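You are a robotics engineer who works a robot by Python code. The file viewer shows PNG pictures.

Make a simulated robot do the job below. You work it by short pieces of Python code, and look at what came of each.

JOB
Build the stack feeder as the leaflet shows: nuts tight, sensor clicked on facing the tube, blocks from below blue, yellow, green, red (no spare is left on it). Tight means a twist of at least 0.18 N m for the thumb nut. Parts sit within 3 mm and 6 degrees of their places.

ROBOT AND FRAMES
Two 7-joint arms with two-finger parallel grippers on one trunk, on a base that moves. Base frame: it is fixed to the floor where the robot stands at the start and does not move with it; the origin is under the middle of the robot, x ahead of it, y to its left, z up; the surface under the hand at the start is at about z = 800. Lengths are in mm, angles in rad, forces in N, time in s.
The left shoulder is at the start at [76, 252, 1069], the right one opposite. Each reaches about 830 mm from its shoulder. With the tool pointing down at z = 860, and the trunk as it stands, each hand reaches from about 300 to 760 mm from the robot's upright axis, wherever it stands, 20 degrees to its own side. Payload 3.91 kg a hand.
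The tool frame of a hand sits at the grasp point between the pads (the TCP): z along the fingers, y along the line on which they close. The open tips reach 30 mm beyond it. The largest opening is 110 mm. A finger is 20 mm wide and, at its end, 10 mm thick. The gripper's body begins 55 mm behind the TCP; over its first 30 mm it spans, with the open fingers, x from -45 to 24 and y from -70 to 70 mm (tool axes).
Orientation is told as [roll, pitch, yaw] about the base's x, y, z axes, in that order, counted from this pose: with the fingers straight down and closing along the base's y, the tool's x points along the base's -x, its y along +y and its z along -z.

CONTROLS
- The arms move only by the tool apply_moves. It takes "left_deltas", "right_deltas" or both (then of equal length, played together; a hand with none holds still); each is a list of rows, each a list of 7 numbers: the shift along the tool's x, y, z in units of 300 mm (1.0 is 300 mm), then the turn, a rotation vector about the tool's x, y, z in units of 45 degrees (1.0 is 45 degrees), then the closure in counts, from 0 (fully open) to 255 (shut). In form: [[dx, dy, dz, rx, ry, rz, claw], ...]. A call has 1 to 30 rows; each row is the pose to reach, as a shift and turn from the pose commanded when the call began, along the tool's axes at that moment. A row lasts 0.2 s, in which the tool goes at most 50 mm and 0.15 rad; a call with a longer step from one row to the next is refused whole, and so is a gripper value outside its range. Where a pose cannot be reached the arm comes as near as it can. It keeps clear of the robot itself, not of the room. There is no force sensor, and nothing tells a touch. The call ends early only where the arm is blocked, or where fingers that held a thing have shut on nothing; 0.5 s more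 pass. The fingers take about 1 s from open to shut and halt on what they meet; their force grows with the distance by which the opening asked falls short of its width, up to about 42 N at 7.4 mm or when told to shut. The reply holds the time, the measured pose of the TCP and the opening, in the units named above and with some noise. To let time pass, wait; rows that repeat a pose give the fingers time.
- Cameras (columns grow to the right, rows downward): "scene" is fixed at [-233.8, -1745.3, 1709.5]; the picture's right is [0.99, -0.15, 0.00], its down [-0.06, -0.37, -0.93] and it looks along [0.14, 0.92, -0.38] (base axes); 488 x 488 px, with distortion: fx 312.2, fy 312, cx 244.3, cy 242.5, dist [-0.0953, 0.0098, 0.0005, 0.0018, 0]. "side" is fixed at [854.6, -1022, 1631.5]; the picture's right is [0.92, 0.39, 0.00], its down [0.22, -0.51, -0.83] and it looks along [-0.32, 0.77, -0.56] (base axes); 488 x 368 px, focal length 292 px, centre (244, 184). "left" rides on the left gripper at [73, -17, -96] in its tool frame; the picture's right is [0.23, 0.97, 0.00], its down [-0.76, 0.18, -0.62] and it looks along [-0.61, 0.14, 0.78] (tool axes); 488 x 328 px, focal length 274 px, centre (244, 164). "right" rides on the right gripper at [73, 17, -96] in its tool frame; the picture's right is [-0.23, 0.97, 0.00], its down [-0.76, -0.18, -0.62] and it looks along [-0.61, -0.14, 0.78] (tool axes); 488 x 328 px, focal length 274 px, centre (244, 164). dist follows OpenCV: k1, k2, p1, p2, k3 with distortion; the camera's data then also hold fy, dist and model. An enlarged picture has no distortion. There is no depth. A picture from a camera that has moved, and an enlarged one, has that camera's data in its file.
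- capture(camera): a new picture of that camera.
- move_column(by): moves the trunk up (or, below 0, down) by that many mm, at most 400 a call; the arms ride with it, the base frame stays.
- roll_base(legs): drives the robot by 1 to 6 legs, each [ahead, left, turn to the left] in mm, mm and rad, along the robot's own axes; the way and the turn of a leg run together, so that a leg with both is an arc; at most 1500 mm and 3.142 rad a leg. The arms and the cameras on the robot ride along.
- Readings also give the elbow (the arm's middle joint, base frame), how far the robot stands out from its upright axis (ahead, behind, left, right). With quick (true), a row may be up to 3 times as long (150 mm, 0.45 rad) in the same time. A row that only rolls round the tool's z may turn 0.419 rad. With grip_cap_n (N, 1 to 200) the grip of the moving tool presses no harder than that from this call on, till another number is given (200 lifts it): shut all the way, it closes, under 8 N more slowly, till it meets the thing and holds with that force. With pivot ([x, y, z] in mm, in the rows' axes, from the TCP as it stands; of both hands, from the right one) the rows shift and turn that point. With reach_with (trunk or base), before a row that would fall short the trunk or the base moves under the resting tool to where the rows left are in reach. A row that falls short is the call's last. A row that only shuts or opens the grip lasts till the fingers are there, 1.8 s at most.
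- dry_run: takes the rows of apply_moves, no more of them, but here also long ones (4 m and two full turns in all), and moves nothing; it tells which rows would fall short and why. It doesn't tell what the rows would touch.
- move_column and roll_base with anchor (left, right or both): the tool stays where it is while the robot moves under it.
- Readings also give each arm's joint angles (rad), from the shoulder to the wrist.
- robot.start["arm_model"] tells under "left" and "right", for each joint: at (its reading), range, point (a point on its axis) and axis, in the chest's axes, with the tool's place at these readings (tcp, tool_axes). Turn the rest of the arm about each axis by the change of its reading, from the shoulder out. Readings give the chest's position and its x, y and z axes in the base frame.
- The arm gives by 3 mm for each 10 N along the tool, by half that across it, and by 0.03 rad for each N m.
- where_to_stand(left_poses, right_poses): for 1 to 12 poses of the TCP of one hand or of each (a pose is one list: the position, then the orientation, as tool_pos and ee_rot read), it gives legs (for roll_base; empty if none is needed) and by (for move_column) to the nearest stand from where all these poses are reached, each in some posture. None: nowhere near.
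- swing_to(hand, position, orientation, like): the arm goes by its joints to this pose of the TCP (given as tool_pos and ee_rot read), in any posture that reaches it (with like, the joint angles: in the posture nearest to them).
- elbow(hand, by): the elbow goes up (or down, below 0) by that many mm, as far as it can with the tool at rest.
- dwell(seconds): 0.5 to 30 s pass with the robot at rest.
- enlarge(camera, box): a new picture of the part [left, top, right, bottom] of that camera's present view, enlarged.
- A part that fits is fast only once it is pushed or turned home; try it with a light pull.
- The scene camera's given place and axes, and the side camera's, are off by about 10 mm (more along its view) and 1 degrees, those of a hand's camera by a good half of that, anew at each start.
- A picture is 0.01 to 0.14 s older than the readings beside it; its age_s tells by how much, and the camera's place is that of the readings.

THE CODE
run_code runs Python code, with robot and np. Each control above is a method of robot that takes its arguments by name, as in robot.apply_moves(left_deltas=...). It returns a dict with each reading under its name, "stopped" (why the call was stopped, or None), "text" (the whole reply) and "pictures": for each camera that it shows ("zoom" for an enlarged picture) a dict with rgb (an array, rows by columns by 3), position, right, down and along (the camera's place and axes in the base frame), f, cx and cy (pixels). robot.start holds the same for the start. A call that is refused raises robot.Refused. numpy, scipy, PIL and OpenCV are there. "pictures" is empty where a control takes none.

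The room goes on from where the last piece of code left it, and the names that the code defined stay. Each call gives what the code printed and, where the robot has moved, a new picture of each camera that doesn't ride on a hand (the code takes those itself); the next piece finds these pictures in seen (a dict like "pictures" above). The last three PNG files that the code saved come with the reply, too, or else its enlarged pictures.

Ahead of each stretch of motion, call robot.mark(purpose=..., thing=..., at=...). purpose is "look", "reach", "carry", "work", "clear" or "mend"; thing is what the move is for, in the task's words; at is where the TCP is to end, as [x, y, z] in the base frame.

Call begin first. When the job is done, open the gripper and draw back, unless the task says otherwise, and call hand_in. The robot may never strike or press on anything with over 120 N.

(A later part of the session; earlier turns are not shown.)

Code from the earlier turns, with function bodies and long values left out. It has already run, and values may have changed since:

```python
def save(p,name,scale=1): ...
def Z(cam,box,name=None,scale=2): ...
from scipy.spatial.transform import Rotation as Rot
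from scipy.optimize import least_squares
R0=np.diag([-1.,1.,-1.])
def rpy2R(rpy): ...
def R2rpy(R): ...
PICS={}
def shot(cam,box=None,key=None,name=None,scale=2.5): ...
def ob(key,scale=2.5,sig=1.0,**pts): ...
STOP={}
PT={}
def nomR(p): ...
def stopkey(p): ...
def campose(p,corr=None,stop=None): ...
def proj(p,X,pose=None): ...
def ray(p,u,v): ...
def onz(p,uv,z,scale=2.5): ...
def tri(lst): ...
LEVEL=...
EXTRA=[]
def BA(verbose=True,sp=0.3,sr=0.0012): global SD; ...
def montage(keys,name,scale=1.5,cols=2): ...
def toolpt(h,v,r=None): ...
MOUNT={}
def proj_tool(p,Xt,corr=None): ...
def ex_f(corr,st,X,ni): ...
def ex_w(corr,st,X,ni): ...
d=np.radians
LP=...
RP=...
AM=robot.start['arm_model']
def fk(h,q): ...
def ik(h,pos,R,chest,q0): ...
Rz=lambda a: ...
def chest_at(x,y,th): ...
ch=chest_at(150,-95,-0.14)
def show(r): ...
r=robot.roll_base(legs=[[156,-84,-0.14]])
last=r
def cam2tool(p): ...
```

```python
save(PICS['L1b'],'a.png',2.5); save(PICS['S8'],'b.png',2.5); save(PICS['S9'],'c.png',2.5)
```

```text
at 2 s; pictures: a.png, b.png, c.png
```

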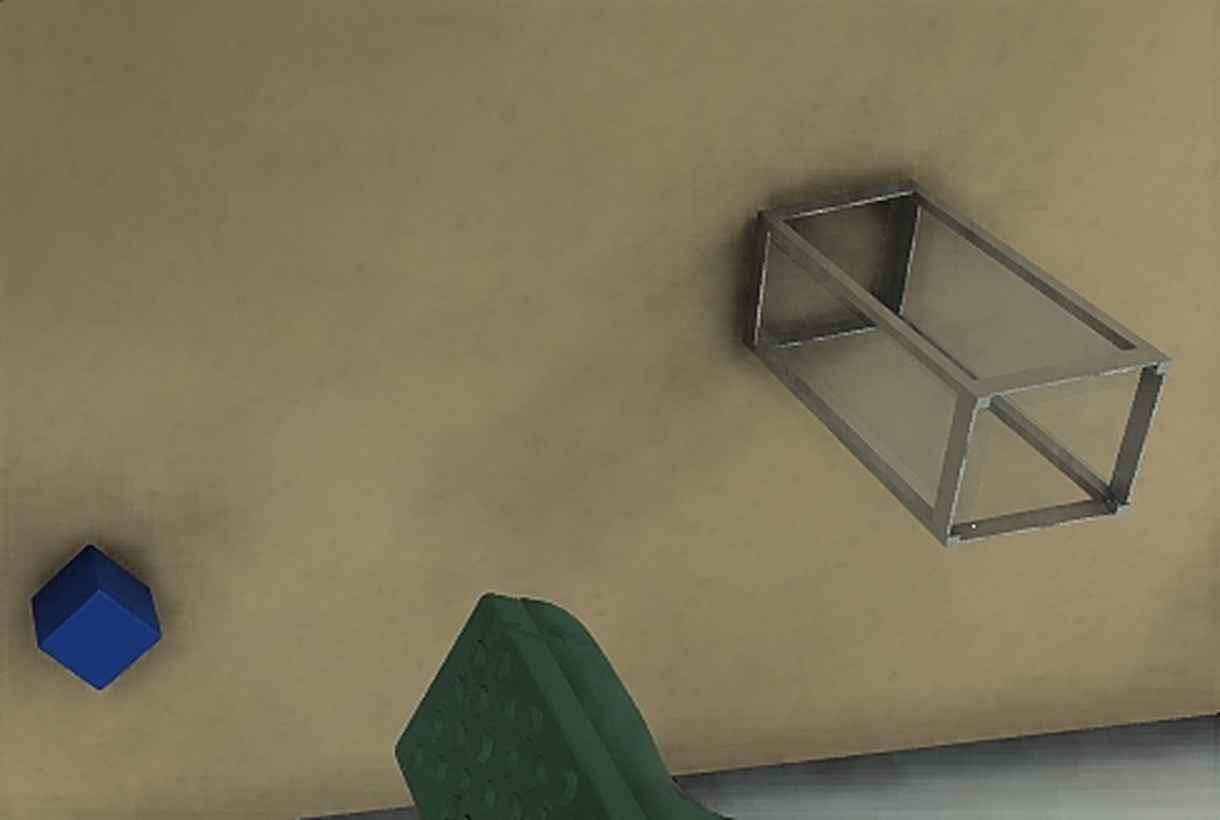

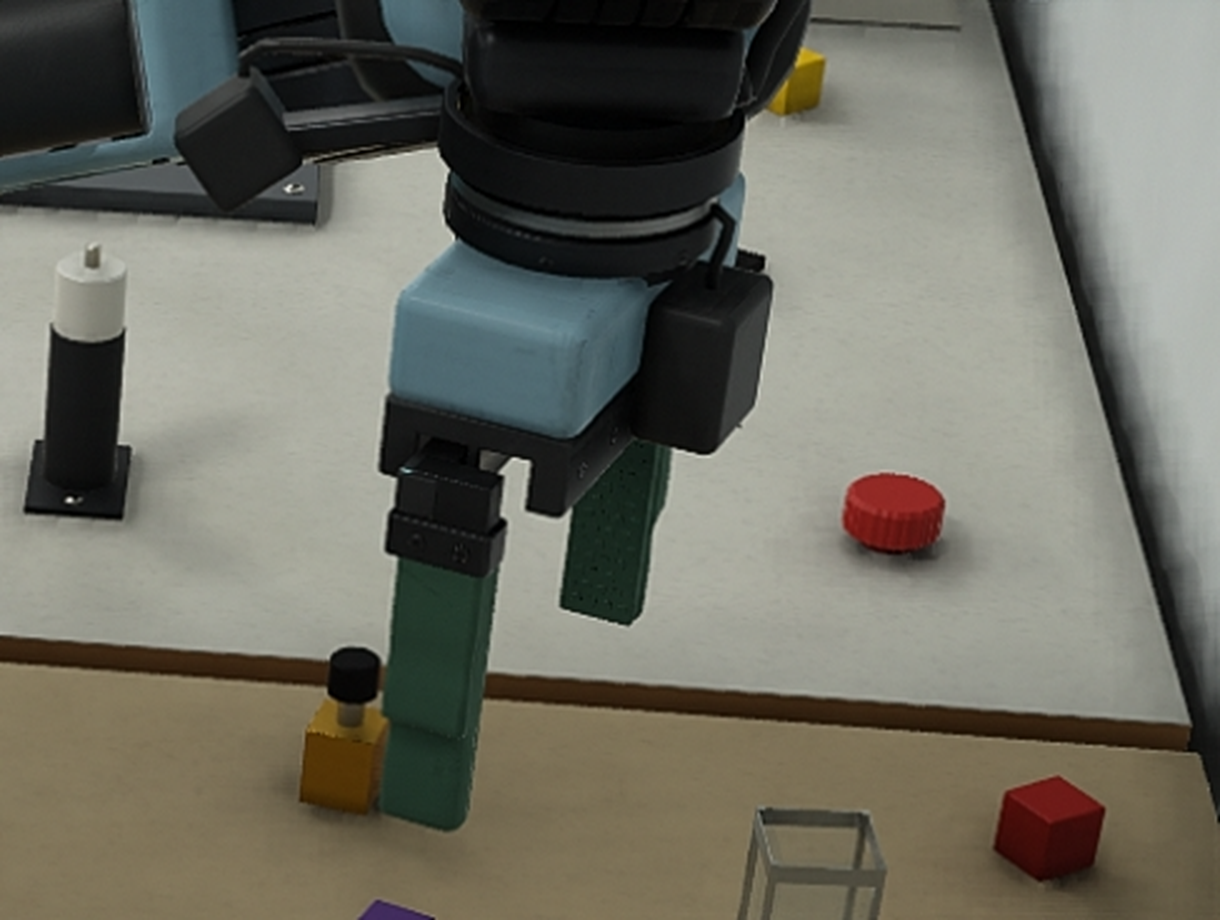

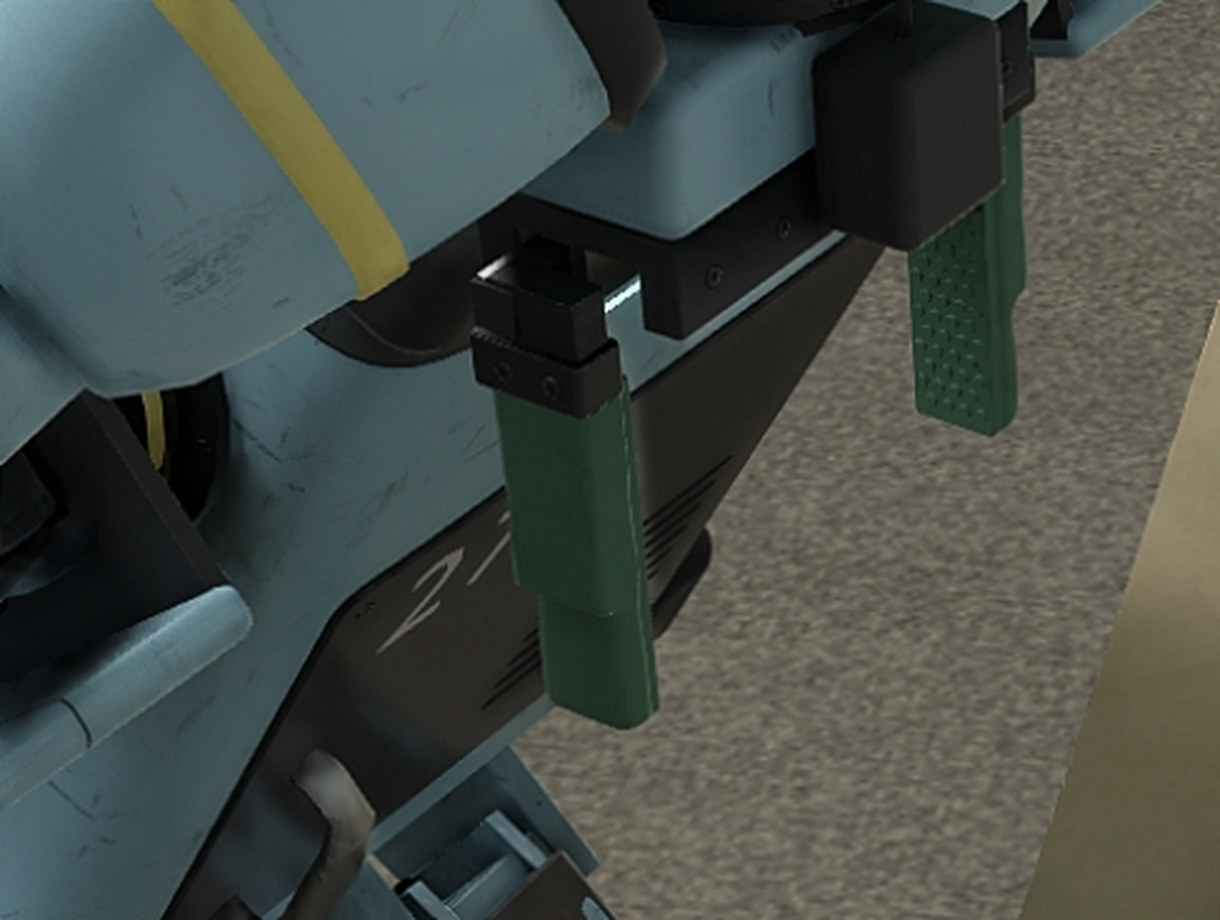

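```python
ob('L1a',sig=1.5,pu_a=(555,430),pu_b=(639,597),pu_ab=(569,372),pu_r=(141,604),bo_a=(273,622),bo_b=(336,723),bo_c=(202,779),bo_d=(135,681),ppin=(214,745),y_mm=(833,101),y_mp=(1003,179),y_pp=(935,347),y_pm=(770,275))
ob('C3',sig=1.5,pu_r=(871,786),bo_a=(789,663),bo_b=(840,640),bo_c=(949,686),bo_d=(896,709),ppin=(877,607))
ob('L1b',b_mm=(100,589),b_mp=(163,634),b_pp=(101,690),b_pm=(38,646),t_mm=(975,397),t_mp=(1173,359),t_pp=(1129,511),t_pm=(946,547),tb_mm=(759,210),tb_mp=(913,178),tb_pm=(744,342))
ob('S1',tb_mm=(696,638),tb_pm=(807,644)); ob('L0b',tb_mm=(600,263),tb_mp=(710,255))
ob('R1a',eye_s=(645,101),eye_g=(955,624),port_s=(695,205),port_g=(865,492),bh1=(546,516),bh2=(148,705),bs_mp=(361,512),bs_pp=(467,677),bs_pm=(307,752),bs_mm=(195,595),bi_mp=(356,541),bi_pp=(438,669),bi_pm=(313,727),bi_mm=(226,604))
ob('S2',bs_mp=(265,433),bs_pp=(429,480),bs_pm=(369,633),bs_mm=(197,579),bi_mp=(276,453),bi_pp=(404,490),bi_pm=(354,611),bi_mm=(223,570))
ob('R1b',nR=(222,122),fR=(519,618),s_nR=(279,133),s_fR=(536,576),peg=(523,322),r_no=(558,182),r_ni=(578,216),r_fi=(622,311),r_fo=(640,343),W_no=(734,93),W_ni=(752,130),W_fi=(795,235),W_fo=(812,269),stud_f=(974,348),eye_g=(205,609),port_g=(136,507),nut1=(347,782))
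LEVEL+=[['bs_mp','bs_pp','bs_pm','bs_mm','bi_mp','bi_pp','bi_pm','bi_mm'],['bh1','bh2'],['bo_a','bo_b','bo_c','bo_d'],['pu_a','pu_b','pu_r'],['eye_s','eye_g']]
LEVEL[9]+=['tb_mm','tb_mp','tb_pm','pu_ab']
def truetool(p,st=None):
    if isinstance(p,str): p=PICS[p]
    if '_R' not in p: p['_R']=nomR(p)
    s=(STOP if st is None else st).get(stopkey(p),np.zeros(6)); o,Rm=MOUNT[p['cam']]
    R=Rot.from_rotvec(s[3:]).as_matrix()@p['_R']@Rm.T
    return np.array(p['position'])+s[:3]-R@o,R
WF=[('S4','L0a',(10,55.2,30),(595,651)),('S4','L0a',(-10,55.2,30),(641,659)),('S5','R0a',(10,55.2,30),(661,673)),('S5','R0a',(-10,55.2,30),(724,684)),
    ('S8','L1a',(10,55.2,30),(560,607)),('S8','L1a',(-10,55.2,30),(631,626)),('S9','R1a',(10,55.2,30),(916,410)),('S9','R1a',(-10,55.2,30),(993,438))]
RD=[('L0a',robot.start),('R0a',robot.start),('L1a',last),('R1a',last)]
def ex_w(corr,st,X,ni):
    out=[]
    for k,hk,x,uv in WF:
        P,R=truetool(hk,st); out.append((proj(k,P+R@np.array(x),campose(PICS[k],corr,st))-np.array(uv)/2.5)/0.8)
    for hk,r in RD:
        P,R=truetool(hk,st); h=PICS[hk]['cam']; out.append((P-r[h+'_tool_pos'])/np.array([1.2,1.2,.5])); out.append(Rot.from_matrix(R@rpy2R(r[h+'_ee_rot']).T).as_rotvec()/0.001)
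    return np.concatenate(out)
EXTRA[:]=[ex_f,ex_w]
import time; t=time.time(); BA(True,sp=1.2); print(time.time()-t)
for k in ('L0a','R0a','L1a','R1a'):
    P,R=truetool(k); print(k,P,R2rpy(R)*1000,STOP[stopkey(PICS[k])][:3])
```

```text
cost 216.6958515294725 dof 389
scene [ 3.92 -4.66 23.34] [-0.14  0.26 -0.1 ] sd [2.85 1.96 3.76] [0.05 0.08 0.07]
side [-0.54 -8.    8.87] [ 0.06 -0.21 -0.26] sd [1.7  1.12 2.32] [0.06 0.08 0.07]
left [-1.86 -3.66 -1.24] [-0.14  0.27 -0.28] sd [0.34 0.29 0.31] [0.09 0.11 0.07]
right [6.1  6.25 9.18] [ 0.11 -0.52 -0.16] sd [0.27 0.27 0.28] [0.09 0.08 0.07]
  big L0b rd_mm [-0.35  1.96]
  big S6 y_mm [ 0.77 -1.59]
nL [419.68   0.74 811.08] [0.62 0.76 0.82]
fL [583.09  43.38 811.09] [0.68 0.77 0.81]
nR [ 508.99 -345.38  811.02] [0.7  0.72 0.82]
fR [ 672.03 -303.38  811.11] [0.83 0.71 0.81]
nRb [ 509.13 -346.14  800.47] [0.79 0.9  0.85]
fRb [ 672.49 -303.36  800.45] [0.86 0.79 0.85]
s_nL [432.35  -6.92 813.09] [0.62 0.75 0.82]
s_fL [575.24  30.32 813.09] [0.67 0.75 0.81]
s_nR [ 516.34 -332.92  813.07] [0.69 0.7  0.81]
s_fR [ 659.19 -296.26  813.05] [0.83 0.7  0.81]
pin [508.28  -6.87 864.95] [0.65 0.78 0.9 ]
post [508.27  -6.9  851.98] [0.65 0.79 0.93]
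stud_n [ 505.51 -218.22  858.8 ] [0.63 0.63 0.77]
stud_f [ 613.15 -190.57  858.76] [0.7  0.64 0.77]
U_nL [ 512.2  -117.08  837.51] [0.63 0.65 0.76]
U_fL [ 559.09 -105.15  837.53] [0.65 0.66 0.76]
Ui_nL [ 524.65 -125.3   837.49] [0.65 0.65 0.76]
Ui_fL [ 552.07 -118.32  837.5 ] [0.66 0.66 0.76]
W_no [ 541.49 -231.6   837.45] [0.65 0.63 0.76]
W_ni [ 550.97 -228.97  837.5 ] [0.66 0.63 0.76]
W_fi [ 578.98 -221.79  837.43] [0.68 0.64 0.76]
W_fo [ 588.8  -218.98  837.46] [0.69 0.64 0.76]
r_no [ 551.34 -270.31  819.06] [0.69 0.67 0.81]
r_ni [ 561.15 -267.58  819.09] [0.69 0.66 0.81]
r_fi [ 589.02 -260.66  819.04] [0.72 0.67 0.81]
r_fo [ 598.99 -257.92  819.06] [0.73 0.67 0.81]
peg [ 580.68 -286.52  823.22] [0.73 0.68 0.88]
eye_s [ 503.09 -412.98  815.03] [0.75 0.8  0.84]
eye_g [ 633.02 -391.18  815.06] [0.85 0.78 0.84]
port_s [ 521.98 -409.7   825.91] [0.75 0.79 0.86]
port_g [ 590.73 -398.31  825.78] [0.79 0.77 0.84]
nut1 [ 705.69 -366.85  817.36] [0.92 0.81 0.88]
t_mp [712.57 233.68 899.95] [0.82 1.01 0.68]
t_pp [745.31 244.8  899.95] [0.87 1.06 0.68]
t_pm [756.87 211.84 899.99] [0.87 1.01 0.68]
g_mp [601.46 163.83 824.22] [0.73 0.88 0.8 ]
g_pp [624.07 172.43 824.3 ] [0.75 0.9  0.79]
bh1 [ 577.19 -470.71  807.42] [0.87 0.9  0.91]
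nut2 [ 720.12 -535.36  817.29] [1.11 1.05 0.89]
bh2 [ 585.81 -581.99  807.4 ] [0.99 1.09 0.92]
g_mm [610.14 140.77 824.33] [0.77 0.85 0.79]
g_pm [632.85 149.87 824.34] [0.75 0.88 0.79]
p_mm [592.13 215.89 833.57] [0.76 0.95 0.83]
p_mp [595.64 236.78 833.55] [0.78 0.99 0.83]
p_pp [616.84 233.27 833.6 ] [0.8  1.   0.83]
p_pm [613.23 212.44 833.56] [0.78 0.96 0.83]
knob [554.87 351.13 856.83] [0.86 1.36 1.1 ]
t_mm [723.69 200.17 900.  ] [0.82 0.96 0.68]
rd_mm [793.69 392.58 824.23] [1.17 1.53 0.8 ]
rd_mp [775.67 408.6  824.24] [1.11 1.55 0.8 ]
rd_pp [792.39 423.91 824.36] [1.13 1.6  0.8 ]
rd_pm [810.26 408.86 824.36] [1.14 1.58 0.8 ]
pu_a [740.9  -72.5  823.58] [0.83 0.74 0.8 ]
pu_b [765.11 -59.56 823.61] [0.86 0.77 0.8 ]
pu_ab [740.87 -72.79 800.39] [0.84 0.74 0.84]
y_mp [700.48 -12.08 824.36] [0.77 0.73 0.79]
y_pp [723.42 -19.14 824.38] [0.8  0.73 0.79]
y_pm [715.91 -42.84 824.3 ] [0.79 0.71 0.79]
y_mm [692.73 -35.87 824.3 ] [0.75 0.7  0.79]
lf_bl [ 723.61 -192.13  805.34] [0.92 1.3  1.32]
lf_tl [ 865.75 -150.72 1063.98] [2.09 3.01 1.59]
lf_tr [ 990.45 -547.18 1062.96] [1.6  1.38 1.25]
lf_br [ 846.53 -591.95  804.48] [1.39 1.25 1.41]
b_mm [832.16  55.7  824.26] [0.99 0.92 0.8 ]
b_mp [845.52  75.5  824.34] [1.03 0.96 0.8 ]
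b_pp [865.9   62.36 824.39] [1.06 0.97 0.8 ]
b_pm [852.57  42.07 824.26] [1.03 0.93 0.8 ]
pu_r [ 773.49 -134.    823.65] [0.92 0.78 0.81]
bo_a [ 767.06 -110.99  838.92] [0.89 0.76 0.8 ]
bo_b [ 782.13 -102.7   838.9 ] [0.92 0.77 0.8 ]
bo_c [ 793.26 -123.27  838.87] [0.94 0.78 0.8 ]
bo_d [ 778.02 -131.63  838.91] [0.92 0.77 0.8 ]
ppin [ 779.66 -117.27  853.29] [0.92 0.76 0.86]
tb_mm [723.67 200.98 800.47] [0.87 1.05 0.85]
tb_mp [712.57 234.37 800.45] [0.89 1.12 0.85]
tb_pm [757.07 212.26 800.45] [0.93 1.15 0.85]
bs_mp [ 557.27 -505.69  818.98] [0.88 0.95 0.86]
bs_pp [ 602.36 -501.78  819.02] [0.92 0.94 0.86]
bs_pm [ 606.47 -546.74  819.02] [0.97 1.02 0.87]
bs_mm [ 560.9  -550.44  819.05] [0.93 1.03 0.87]
bi_mp [ 562.79 -509.98  819.  ] [0.89 0.96 0.86]
bi_pp [ 597.87 -507.09  819.04] [0.92 0.95 0.86]
bi_pm [ 600.77 -542.41  818.99] [0.96 1.01 0.87]
bi_mm [ 565.57 -545.28  818.99] [0.93 1.02 0.87]
8.88959288597107
L0a [ 515.65  144.69 1095.64] [-0.48  0.06 -0.05] [ 0.05 -0.16  0.25]
R0a [ 362.74 -234.06 1168.25] [-0.29  0.14 -0.54] [-0.14 -1.29  0.55]
L1a [ 677.86  -22.91 1095.09] [  -0.32    0.35 -140.86] [-0.86 -1.19 -0.28]
R1a [ 473.15 -376.2  1167.76] [   0.87    0.15 -142.67] [ 0.41  0.09 -0.01]
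at 2 s; pictures: none, as the robot has not moved
```

```python
CMD={'left':list(truetool('L1a')),'right':list(truetool('R1a'))}
YAW={h:R2rpy(CMD[h][1])[2] for h in CMD}
WID={'left':110.,'right':110.}
LOG=[]
def cnt(w): return float(np.clip(255*(1-w/110.),0,255))
def W(pos=None,yaw=None,w=None,v=42,tilt=None,om=0.14): return dict(pos=pos,yaw=yaw,w=w,v=v,tilt=tilt,om=om)
def state(h):
    P,R=CMD[h]; T=Rot.from_matrix(R@(Rz(YAW[h])@R0).T).as_rotvec()
    return np.array([*P,YAW[h],T[0],T[1],WID[h]])
def s2R(s): return Rot.from_rotvec([s[4],s[5],0]).as_matrix()@Rz(s[3])@R0
def path(h,wps,smooth=1.5,n=None):
    S=[state(h)];T=[0.]
    for w in wps:
        s=S[-1].copy()
        if w['pos'] is not None: s[:3]=w['pos']
        if w['yaw'] is not None: s[3]=np.radians(w['yaw'])
        if w['tilt'] is not None: s[4:6]=w['tilt']
        if w['w'] is not None: s[6]=w['w']
        dd=s-S[-1]
        T.append(T[-1]+max(np.linalg.norm(dd[:3])/w['v'],np.linalg.norm(dd[3:6])/w['om'],abs(dd[6])/25,1e-3)); S.append(s)
    S=np.array(S);T=np.array(T); tot=T[-1]+smooth
    N=max(1,int(np.ceil(tot-1e-6)),n or 0); out=[]
    for i in range(1,N+1):
        ts=tot*i/N-np.linspace(0,smooth,21)
        out.append([np.interp(ts,T,S[:,j]).mean() for j in range(7)])
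    out[-1]=S[-1]
    return np.array(out)
def torows(h,SS):
    P,R=CMD[h]; rows=[]; prev=np.zeros(3)
    for s in SS:
        rv=Rot.from_matrix(R.T@s2R(s)).as_rotvec(); a=np.linalg.norm(rv)
        if a>1e-6:
            alt=rv*(1-2*np.pi/a)
            if np.linalg.norm(alt-prev)<np.linalg.norm(rv-prev): rv=alt
        prev=rv
        rows.append([float(x) for x in (*(R.T@(s[:3]-P)/300),*(rv/(np.pi/4)),cnt(s[6]))])
    return rows
def play(plans,dry=False,quiet=False,**kw):
    global last
    N=max(len(v) for v in plans.values())
    plans={h:np.vstack([v]+[v[-1:]]*(N-len(v))) for h,v in plans.items()}
    if dry:
        step=int(np.ceil(N/30)); idx=list(range(N-1,-1,-step))[::-1]
        r=robot.dry_run(**{h+'_deltas':torows(h,v[idx]) for h,v in plans.items()}); print(N,'rows; dry:',r['text']); return r
    for a in range(0,N,30):
        r=robot.apply_moves(**{h+'_deltas':torows(h,v[a:a+30]) for h,v in plans.items()},**kw); last=r
        for h,v in plans.items():
            s=v[a:a+30][-1]; CMD[h]=[s[:3].copy(),s2R(s)]; YAW[h]=s[3]; WID[h]=s[6]
        if r['stopped'] : print('STOPPED',r['text']); raise RuntimeError('stopped')
    for h in plans:
        e=np.array(r[h+'_tool_pos'])-CMD[h][0]; er=Rot.from_matrix(rpy2R(r[h+'_ee_rot'])@CMD[h][1].T).as_rotvec()*1000
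        LOG.append((h,state(h),{k:v for k,v in r.items() if k!='pictures'}))
        if not quiet: print(h,'t',r['time_s'],'rows',N,'cmd',CMD[h][0],round(np.degrees(YAW[h]),2),'err',e,er,'w',r[h+'_grip_width'],'q',r[h+'_joint angles'],'chest',r['chest position'])
        if np.linalg.norm(e)>8: print(r['text']); raise RuntimeError('off')
    return r
def go(h,*wps,dry=False,smooth=1.5,**kw): return play({h:path(h,wps,smooth)},dry=dry,**kw)
def grip(h,w,**kw):
    s=state(h); s[6]=w; return play({h:np.array([s])},**kw)
def look(cam,X,size,key,name=None,scale=2.5):
    p=shot(cam); Hh,Ww=p['rgb'].shape[:2]
    o,R=campose(p); q=(np.asarray(X,float)-o)@R; x,y=q[0]/q[2],q[1]/q[2]
    if cam=='scene':
        r2=x*x+y*y; k=1-0.0953*r2+0.0098*r2*r2; x,y=x*k+2*.0005*x*y+.0018*(r2+2*x*x),y*k+.0005*(r2+2*y*y)+2*.0018*x*y
        u,v=244.3+312.2*x,242.5+312*y
    else: u,v=p['cx']+p['f']*x,p['cy']+p['f']*y
    w=size;hh=size*Hh/Ww; u=np.clip(u,w/2,Ww-w/2); v=np.clip(v,hh/2,Hh-hh/2)
    return shot(cam,[u-w/2,v-hh/2,u+w/2,v+hh/2],key,name,scale)
wp=[W([778,-113,945],-62.1,38,tilt=[0,0]),W([780.1,-117.15,897],v=25)]
r=go('left',*wp,W([780.1,-117.15,858]),dry=True)
```

```text
12 rows; dry: every row is in reach
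at 2 s; pictures: scene, side
```

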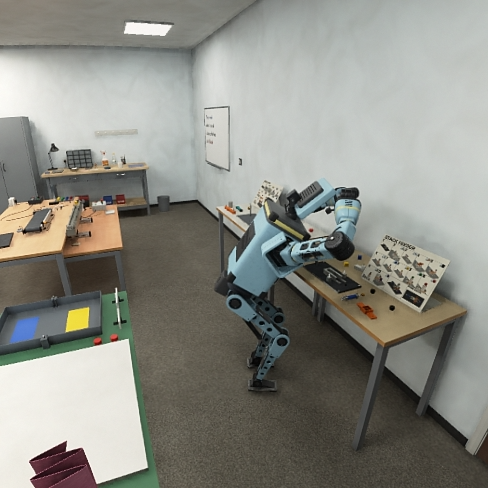

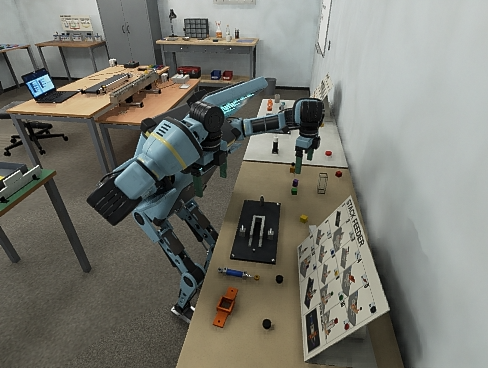

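```python
robot.mark(purpose='reach',thing='pusher',at=[780,-117,858])
r=go('left',*wp); print(r['text'], r['pictures'].keys())
p=look('left',[770,-98,825],200,'L2a','a.png'); P,R=cam2tool(p); print(P,R2rpy(R)*1000)
look('scene',[780,-117,880],60,'C5','b.png',2)
```

```text
left t 4.5 rows 11 cmd [ 780.1  -117.15  897.  ] -62.1 err [-0.5  -0.55 -0.1 ] [ 1.35 -0.42 -3.15] w 37.8 q [2.155, 0.173, -1.567, 1.037, 1.592, -1.597, -0.08] chest [206.0, -101.9, 1080.5]
time_s: 4.5
left_tool_pos: [779.6, -117.7, 896.9]
left_ee_rot: [0.001, 0.001, -1.087]
left_grip_width: 37.8
left_joint angles: [2.155, 0.173, -1.567, 1.037, 1.592, -1.597, -0.08]
left_elbow: [592.3, 122.5, 1080.0]
right_tool_pos: [471.9, -376.8, 1168.0]
right_ee_rot: [0.001, 0.0, -0.142]
right_grip_width: 109.9
right_joint angles: [2.744, 0.874, -1.353, 1.958, -0.885, 2.009, -1.852]
right_elbow: [342.0, -614.9, 1210.4]
left joints allow a turn about the tool's z of: [2.793, -2.967]
trunk travel left (down, up): [-332.0, 182.0]
robot x, y, heading: [144.6, -93.5, -0.14]
stands out: [690.0, 310.0, 347.0, 559.0]
chest position: [206.0, -101.9, 1080.5]
chest axes: [[0.8412, -0.1199, -0.5272], [0.1411, 0.99, 0.0], [0.5219, -0.0744, 0.8497]] dict_keys([])
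[ 780.98 -118.4   897.59] [    0.32     3.03 -1085.69]
at 4 s; pictures: scene, side, a.png, b.png
```

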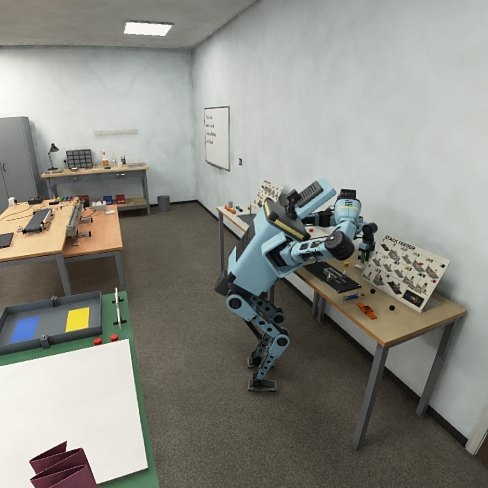

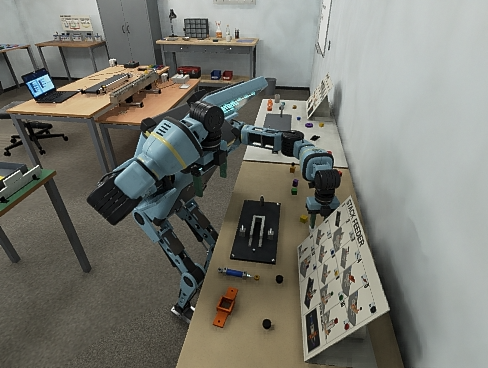

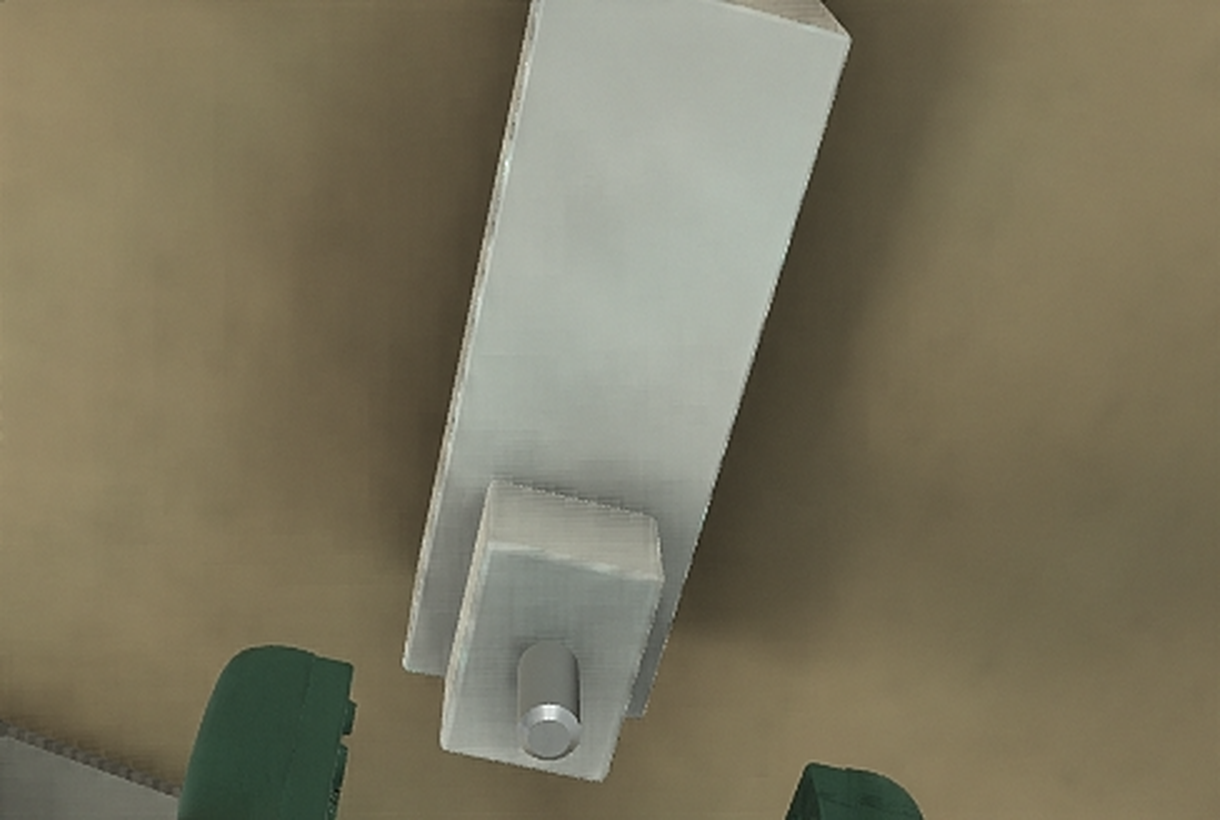

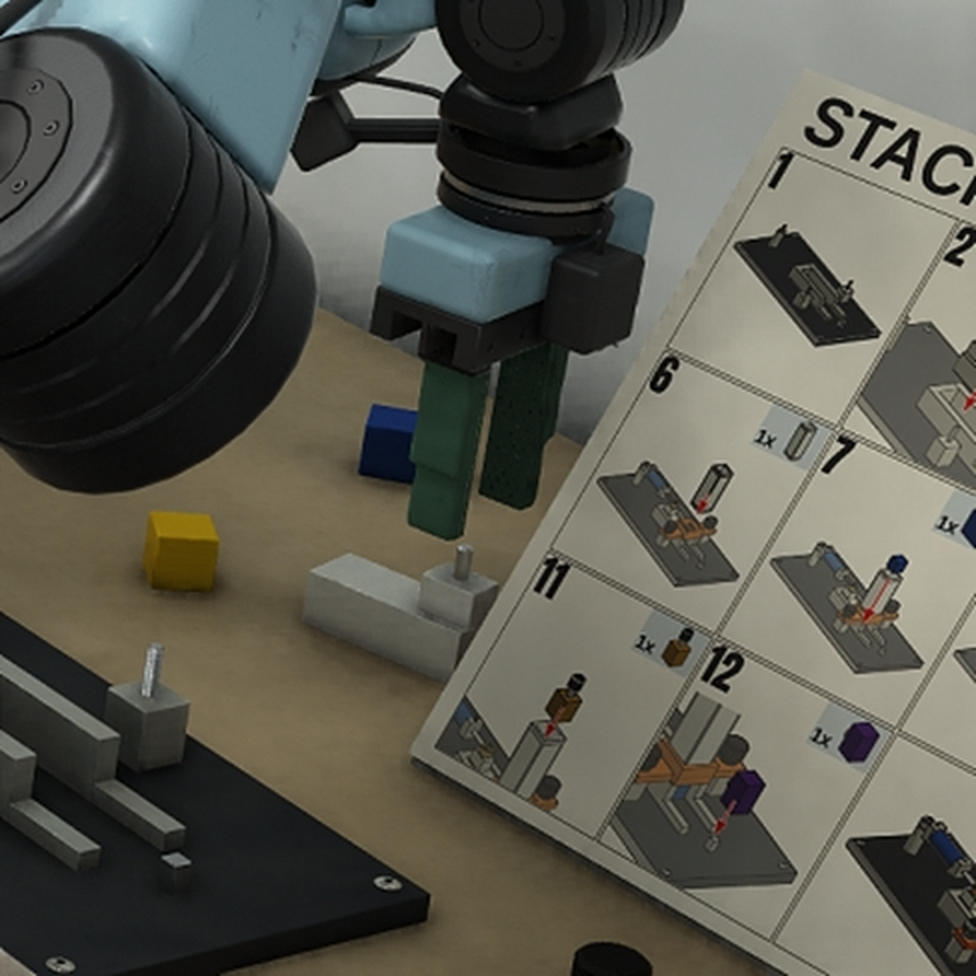

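```python
ob('L2a',sig=1.5,pu_b=(851,39),pu_r=(403,668),bo_a=(488,541),bo_b=(664,580),bo_c=(605,782),bo_d=(441,749),ppin=(548,738))
print([(n,proj('L2a',PT[n])*2.5) for n in ('pu_b','pu_r','bo_a','bo_b','bo_c','bo_d','ppin')])
WF+=[('C5','L2a',(10,19.1,30),(479*1.25,493*1.25)),('C5','L2a',(-10,19.1,30),(521*1.25,511*1.25))]
RD.append(('L2a',last))
BA(False,sp=1.2)
P,R=truetool('L2a'); print(P,np.degrees(R2rpy(R)),P-CMD['left'][0])
for n in ('pu_a','pu_b','pu_r','bo_a','bo_b','bo_c','bo_d','ppin','pu_ab'): print(n,PT[n],R.T@(PT[n]-P))
```

```text
[('pu_b', array([863.89,   9.84])), ('pu_r', array([409.91, 650.87])), ('bo_a', array([497.6 , 518.24])), ('bo_b', array([671.95, 554.94])), ('bo_c', array([612.07, 760.36])), ('bo_d', array([449.45, 729.02])), ('ppin', array([553.9 , 713.54]))]
cost 227.91739912399584 dof 413
scene [ 3.04 -5.05 23.32] [-0.15  0.29 -0.08] sd [2.76 1.92 3.04] [0.05 0.08 0.06]
side [-0.91 -7.95  8.56] [ 0.05 -0.2  -0.23] sd [1.66 1.1  1.76] [0.05 0.08 0.06]
left [-1.72 -3.67 -1.32] [-0.13  0.22 -0.27] sd [0.31 0.27 0.3 ] [0.08 0.1  0.07]
right [6.21 6.23 9.18] [ 0.1  -0.57 -0.14] sd [0.26 0.26 0.28] [0.08 0.08 0.07]
  big L0b rd_mm [-0.36  1.99]
  big S6 y_mm [ 0.76 -1.56]
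[ 780.17 -117.    897.03] [  0.04   0.11 -62.25] [0.07 0.15 0.03]
pu_a [740.88 -73.16 823.65] [ 56.95 -14.42  73.49]
pu_b [765.06 -60.36 823.68] [57.02 12.95 73.47]
pu_r [ 773.32 -134.59  823.7 ] [-12.52 -14.31  73.29]
bo_a [ 766.92 -111.69  839.02] [10.76 -9.3  58.02]
bo_b [ 782.22 -103.44  839.01] [10.93  8.08 58.05]
bo_c [ 793.3  -124.01  838.98] [-12.43   8.31  58.04]
bo_d [ 777.87 -132.34  839.01] [-12.62  -9.23  57.99]
ppin [ 779.82 -117.93  853.32] [-0.74 -0.78 43.71]
pu_ab [740.85 -73.45 800.43] [ 56.66 -14.59  96.7 ]
at 4 s; pictures: none, as the robot has not moved
```

```python
_shot0=shot
SPRI={}
def shot(cam,box=None,key=None,name=None,scale=2.5):
    p=_shot0(cam,box,key,name,scale)
    if cam in CMD:
        p['given']=cam2tool(p); P,R=CMD[cam]; o,Rm=MOUNT[cam]; Rc=R@Rm
        p['position']=P+R@o; p['right'],p['down'],p['along']=Rc.T; p['cmd']=(P.copy(),R.copy()); SPRI[stopkey(p)]=np.array([.5,.5,.5,.002,.002,.003])
    return p
go('left',W([780.05,-117.9,858.0],-62.0,v=20))
grip('left',0)
look('left',[768,-97,825],250,'L3a','a.png')
```

```text
left t 5.6 rows 4 cmd [ 780.05 -117.9   858.  ] -62.0 err [0.25 0.   0.2 ] [ 2.24  0.05 -4.9 ] w 37.8 q [2.093, 0.166, -1.58, 1.028, 1.548, -1.545, -0.084] chest [206.0, -101.9, 1080.5]
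left t 6.1 rows 1 cmd [ 780.05 -117.9   858.  ] -62.0 err [0.25 0.1  0.3 ] [ 2.24  0.05 -4.9 ] w 17.0 q [2.093, 0.168, -1.58, 1.028, 1.548, -1.545, -0.084] chest [206.0, -101.9, 1080.5]
at 6 s; pictures: scene, side, a.png
```

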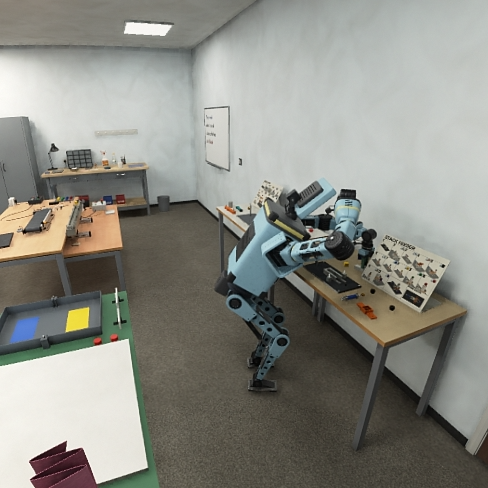

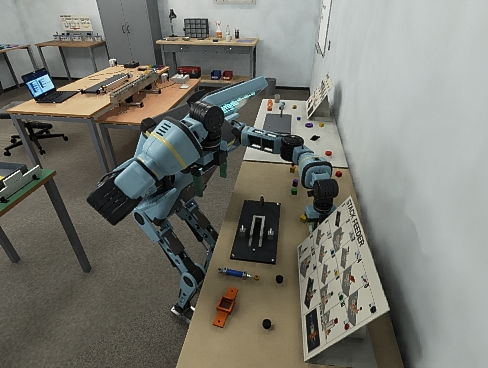

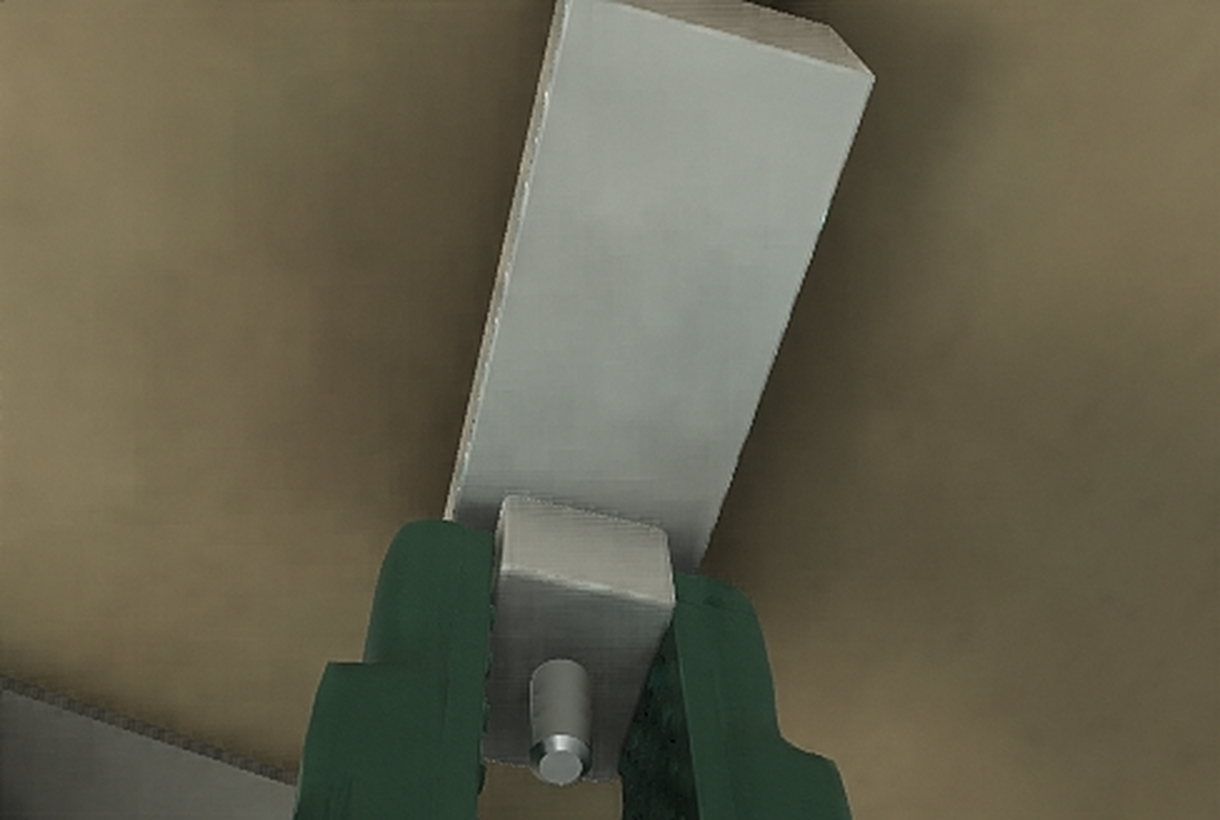

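```python
def plateframe():
    global PO,PU,PV,PYAW
    mids=np.array([PT['pin'],PT['post'],PT['peg']]+[(PT[a]+PT[b])/2 for a,b in [('nL','fL'),('nR','fR'),('s_nL','s_fL'),('s_nR','s_fR'),('U_nL','U_fL'),('Ui_nL','Ui_fL'),('W_no','W_fo'),('W_ni','W_fi'),('r_no','r_fo'),('r_ni','r_fi'),('stud_n','stud_f')]])[:,:2]
    c=mids.mean(0); u=np.linalg.svd(mids-c)[2][0]; u=-u*np.sign(u[1])
    PU=np.array([*u,0]);PV=np.array([-u[1],u[0],0]); o=c+u*((mids[-1]-c)@u); PO=np.array([*o,PT['nL'][2]]); PYAW=np.degrees(np.arctan2(PV[1],PV[0]))
plateframe()
pl=lambda u,v,z:PO+PU*u+PV*v+np.array([0,0,z])
unpl=lambda X:np.array([(X-PO)@PU,(X-PO)@PV,(X-PO)[2]])
print(PO,PYAW)
for n in ['pin','post','peg','U_nL','U_fL','Ui_nL','Ui_fL','W_no','W_ni','W_fi','W_fo','r_no','r_ni','r_fi','r_fo','stud_n','stud_f','nL','fL','nR','fR']: print(n,unpl(PT[n]))
EYE=np.linalg.norm(PT['eye_s']-PT['eye_g']); print(EYE)
up=unpl(PT['pin'])[0]+EYE
T=pl(up,0,57.6)
wp=[W([778,-115,905],v=25),W([670,-105,935],-150),W(T+[0,0,55],PYAW-270),W(T+[0,0,29.5],v=15)]
r=go('left',*wp,W(T),dry=True)
if 'every row' in r['text']:
    robot.mark(purpose='carry',thing='pusher',at=T.tolist())
    go('left',*wp)
    shot('left',None,'L4','a.png'); look('side',pl(-45,0,30),62,'S10','b.png'); look('scene',pl(-45,0,30),40,'C6','c.png',2)
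```

```text
[ 559.48 -204.8   811.15] 14.449547036116256
pin [-203.95   -0.27   53.85]
post [-203.92   -0.28   40.89]
peg [84.86 -0.07 12.13]
U_nL [-96.3  -24.02  26.42]
U_fL [-96.09  24.32  26.44]
Ui_nL [-85.23 -14.02  26.4 ]
Ui_fL [-85.13  14.27  26.41]
W_no [ 21.88 -24.28  26.36]
W_ni [ 21.71 -14.44  26.41]
W_fi [21.76 14.46 26.34]
W_fo [21.5  24.67 26.37]
r_no [ 61.82 -24.43   7.98]
r_ni [ 61.63 -14.25   8.  ]
r_fi [61.91 14.46  7.95]
r_fo [61.75 24.8   7.98]
stud_n [ -0.09 -55.77  47.69]
stud_f [ 0.09 55.34 47.65]
nL [-233.46  -84.13    0.  ]
fL [-233.88   84.71    0.  ]
nR [123.91 -84.19  -0.07]
fR [124.03  84.15   0.03]
131.72869488838563
30 rows; dry: every row is in reach
STOPPED time_s: 9.2
left_tool_pos: [674.6, -107.2, 934.2]
left_ee_rot: [0.003, 0.004, -2.555]
left_grip_width: 0.0
left_joint angles: [2.19, 0.361, -1.497, 1.599, 1.632, -1.662, -1.173]
left_elbow: [587.8, 188.3, 1089.9]
right_tool_pos: [471.9, -376.8, 1168.0]
right_ee_rot: [0.001, 0.001, -0.142]
right_grip_width: 109.9
right_joint angles: [2.742, 0.874, -1.353, 1.958, -0.885, 2.007, -1.854]
right_elbow: [339.7, -615.0, 1208.8]
left joints allow a turn about the tool's z of: [1.745, -4.189]
trunk travel left (down, up): [-333.0, 181.0]
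robot x, y, heading: [144.6, -93.5, -0.14]
stands out: [590.0, 310.0, 406.0, 559.0]
chest position: [205.3, -102.0, 1080.4]
chest axes: [[0.8416, -0.12, -0.5266], [0.1411, 0.99, 0.0], [0.5213, -0.0743, 0.8501]]
stopped in row 14 (left hand): the held thing left the tool; the commanded pose is now the measured one
Traceback (most recent call last):
  File "code21", line 19, in <module>
    go('left',*wp)
    ~~^^^^^^^^^^^^
  File "code17", line 57, in go
    def go(h,*wps,dry=False,smooth=1.5,**kw): return play({h:path(h,wps,smooth)},dry=dry,**kw)
                                                     ~~~~^^^^^^^^^^^^^^^^^^^^^^^^^^^^^^^^^^^^^
  File "code17", line 50, in play
    if r['stopped'] : print('STOPPED',r['text']); raise RuntimeError('stopped')
                                                  ^^^^^^^^^^^^^^^^^^^^^^^^^^^^^
RuntimeError: stopped
at 9 s; pictures: scene, side
```

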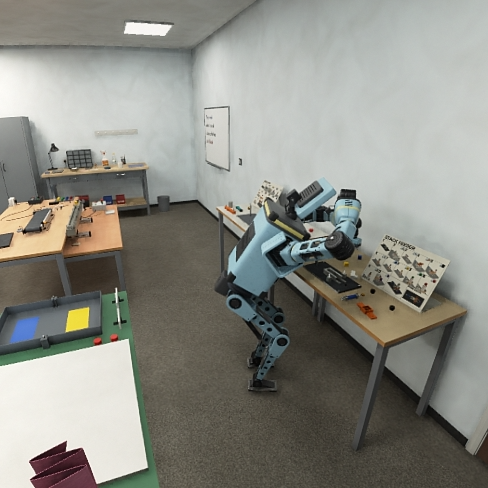

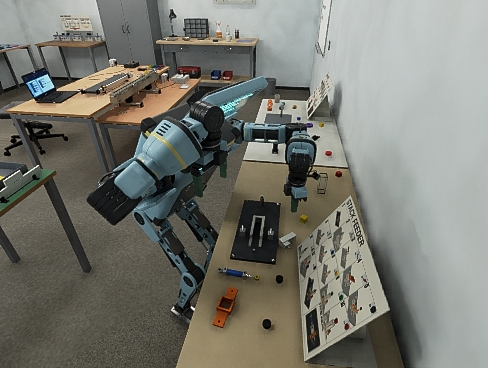

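```python
def resync(h,r=None):
    r=r or last
    y=r[h+'_ee_rot'][2]; y+=2*np.pi*np.round((YAW[h]-y)/(2*np.pi)); YAW[h]=y
    CMD[h]=[np.array(r[h+'_tool_pos'],float),rpy2R(r[h+'_ee_rot'])]
YAW['left']=-2.5; resync('left')
look('side',[690,-175,820],60,'S10','a.png'); look('scene',[690,-175,820],40,'C6','b.png',2.5); shot('left',None,'L4','c.png')
look('right',[690,-175,820],100,'R2a')
```

```text
at 9 s; pictures: a.png, b.png, c.png
```

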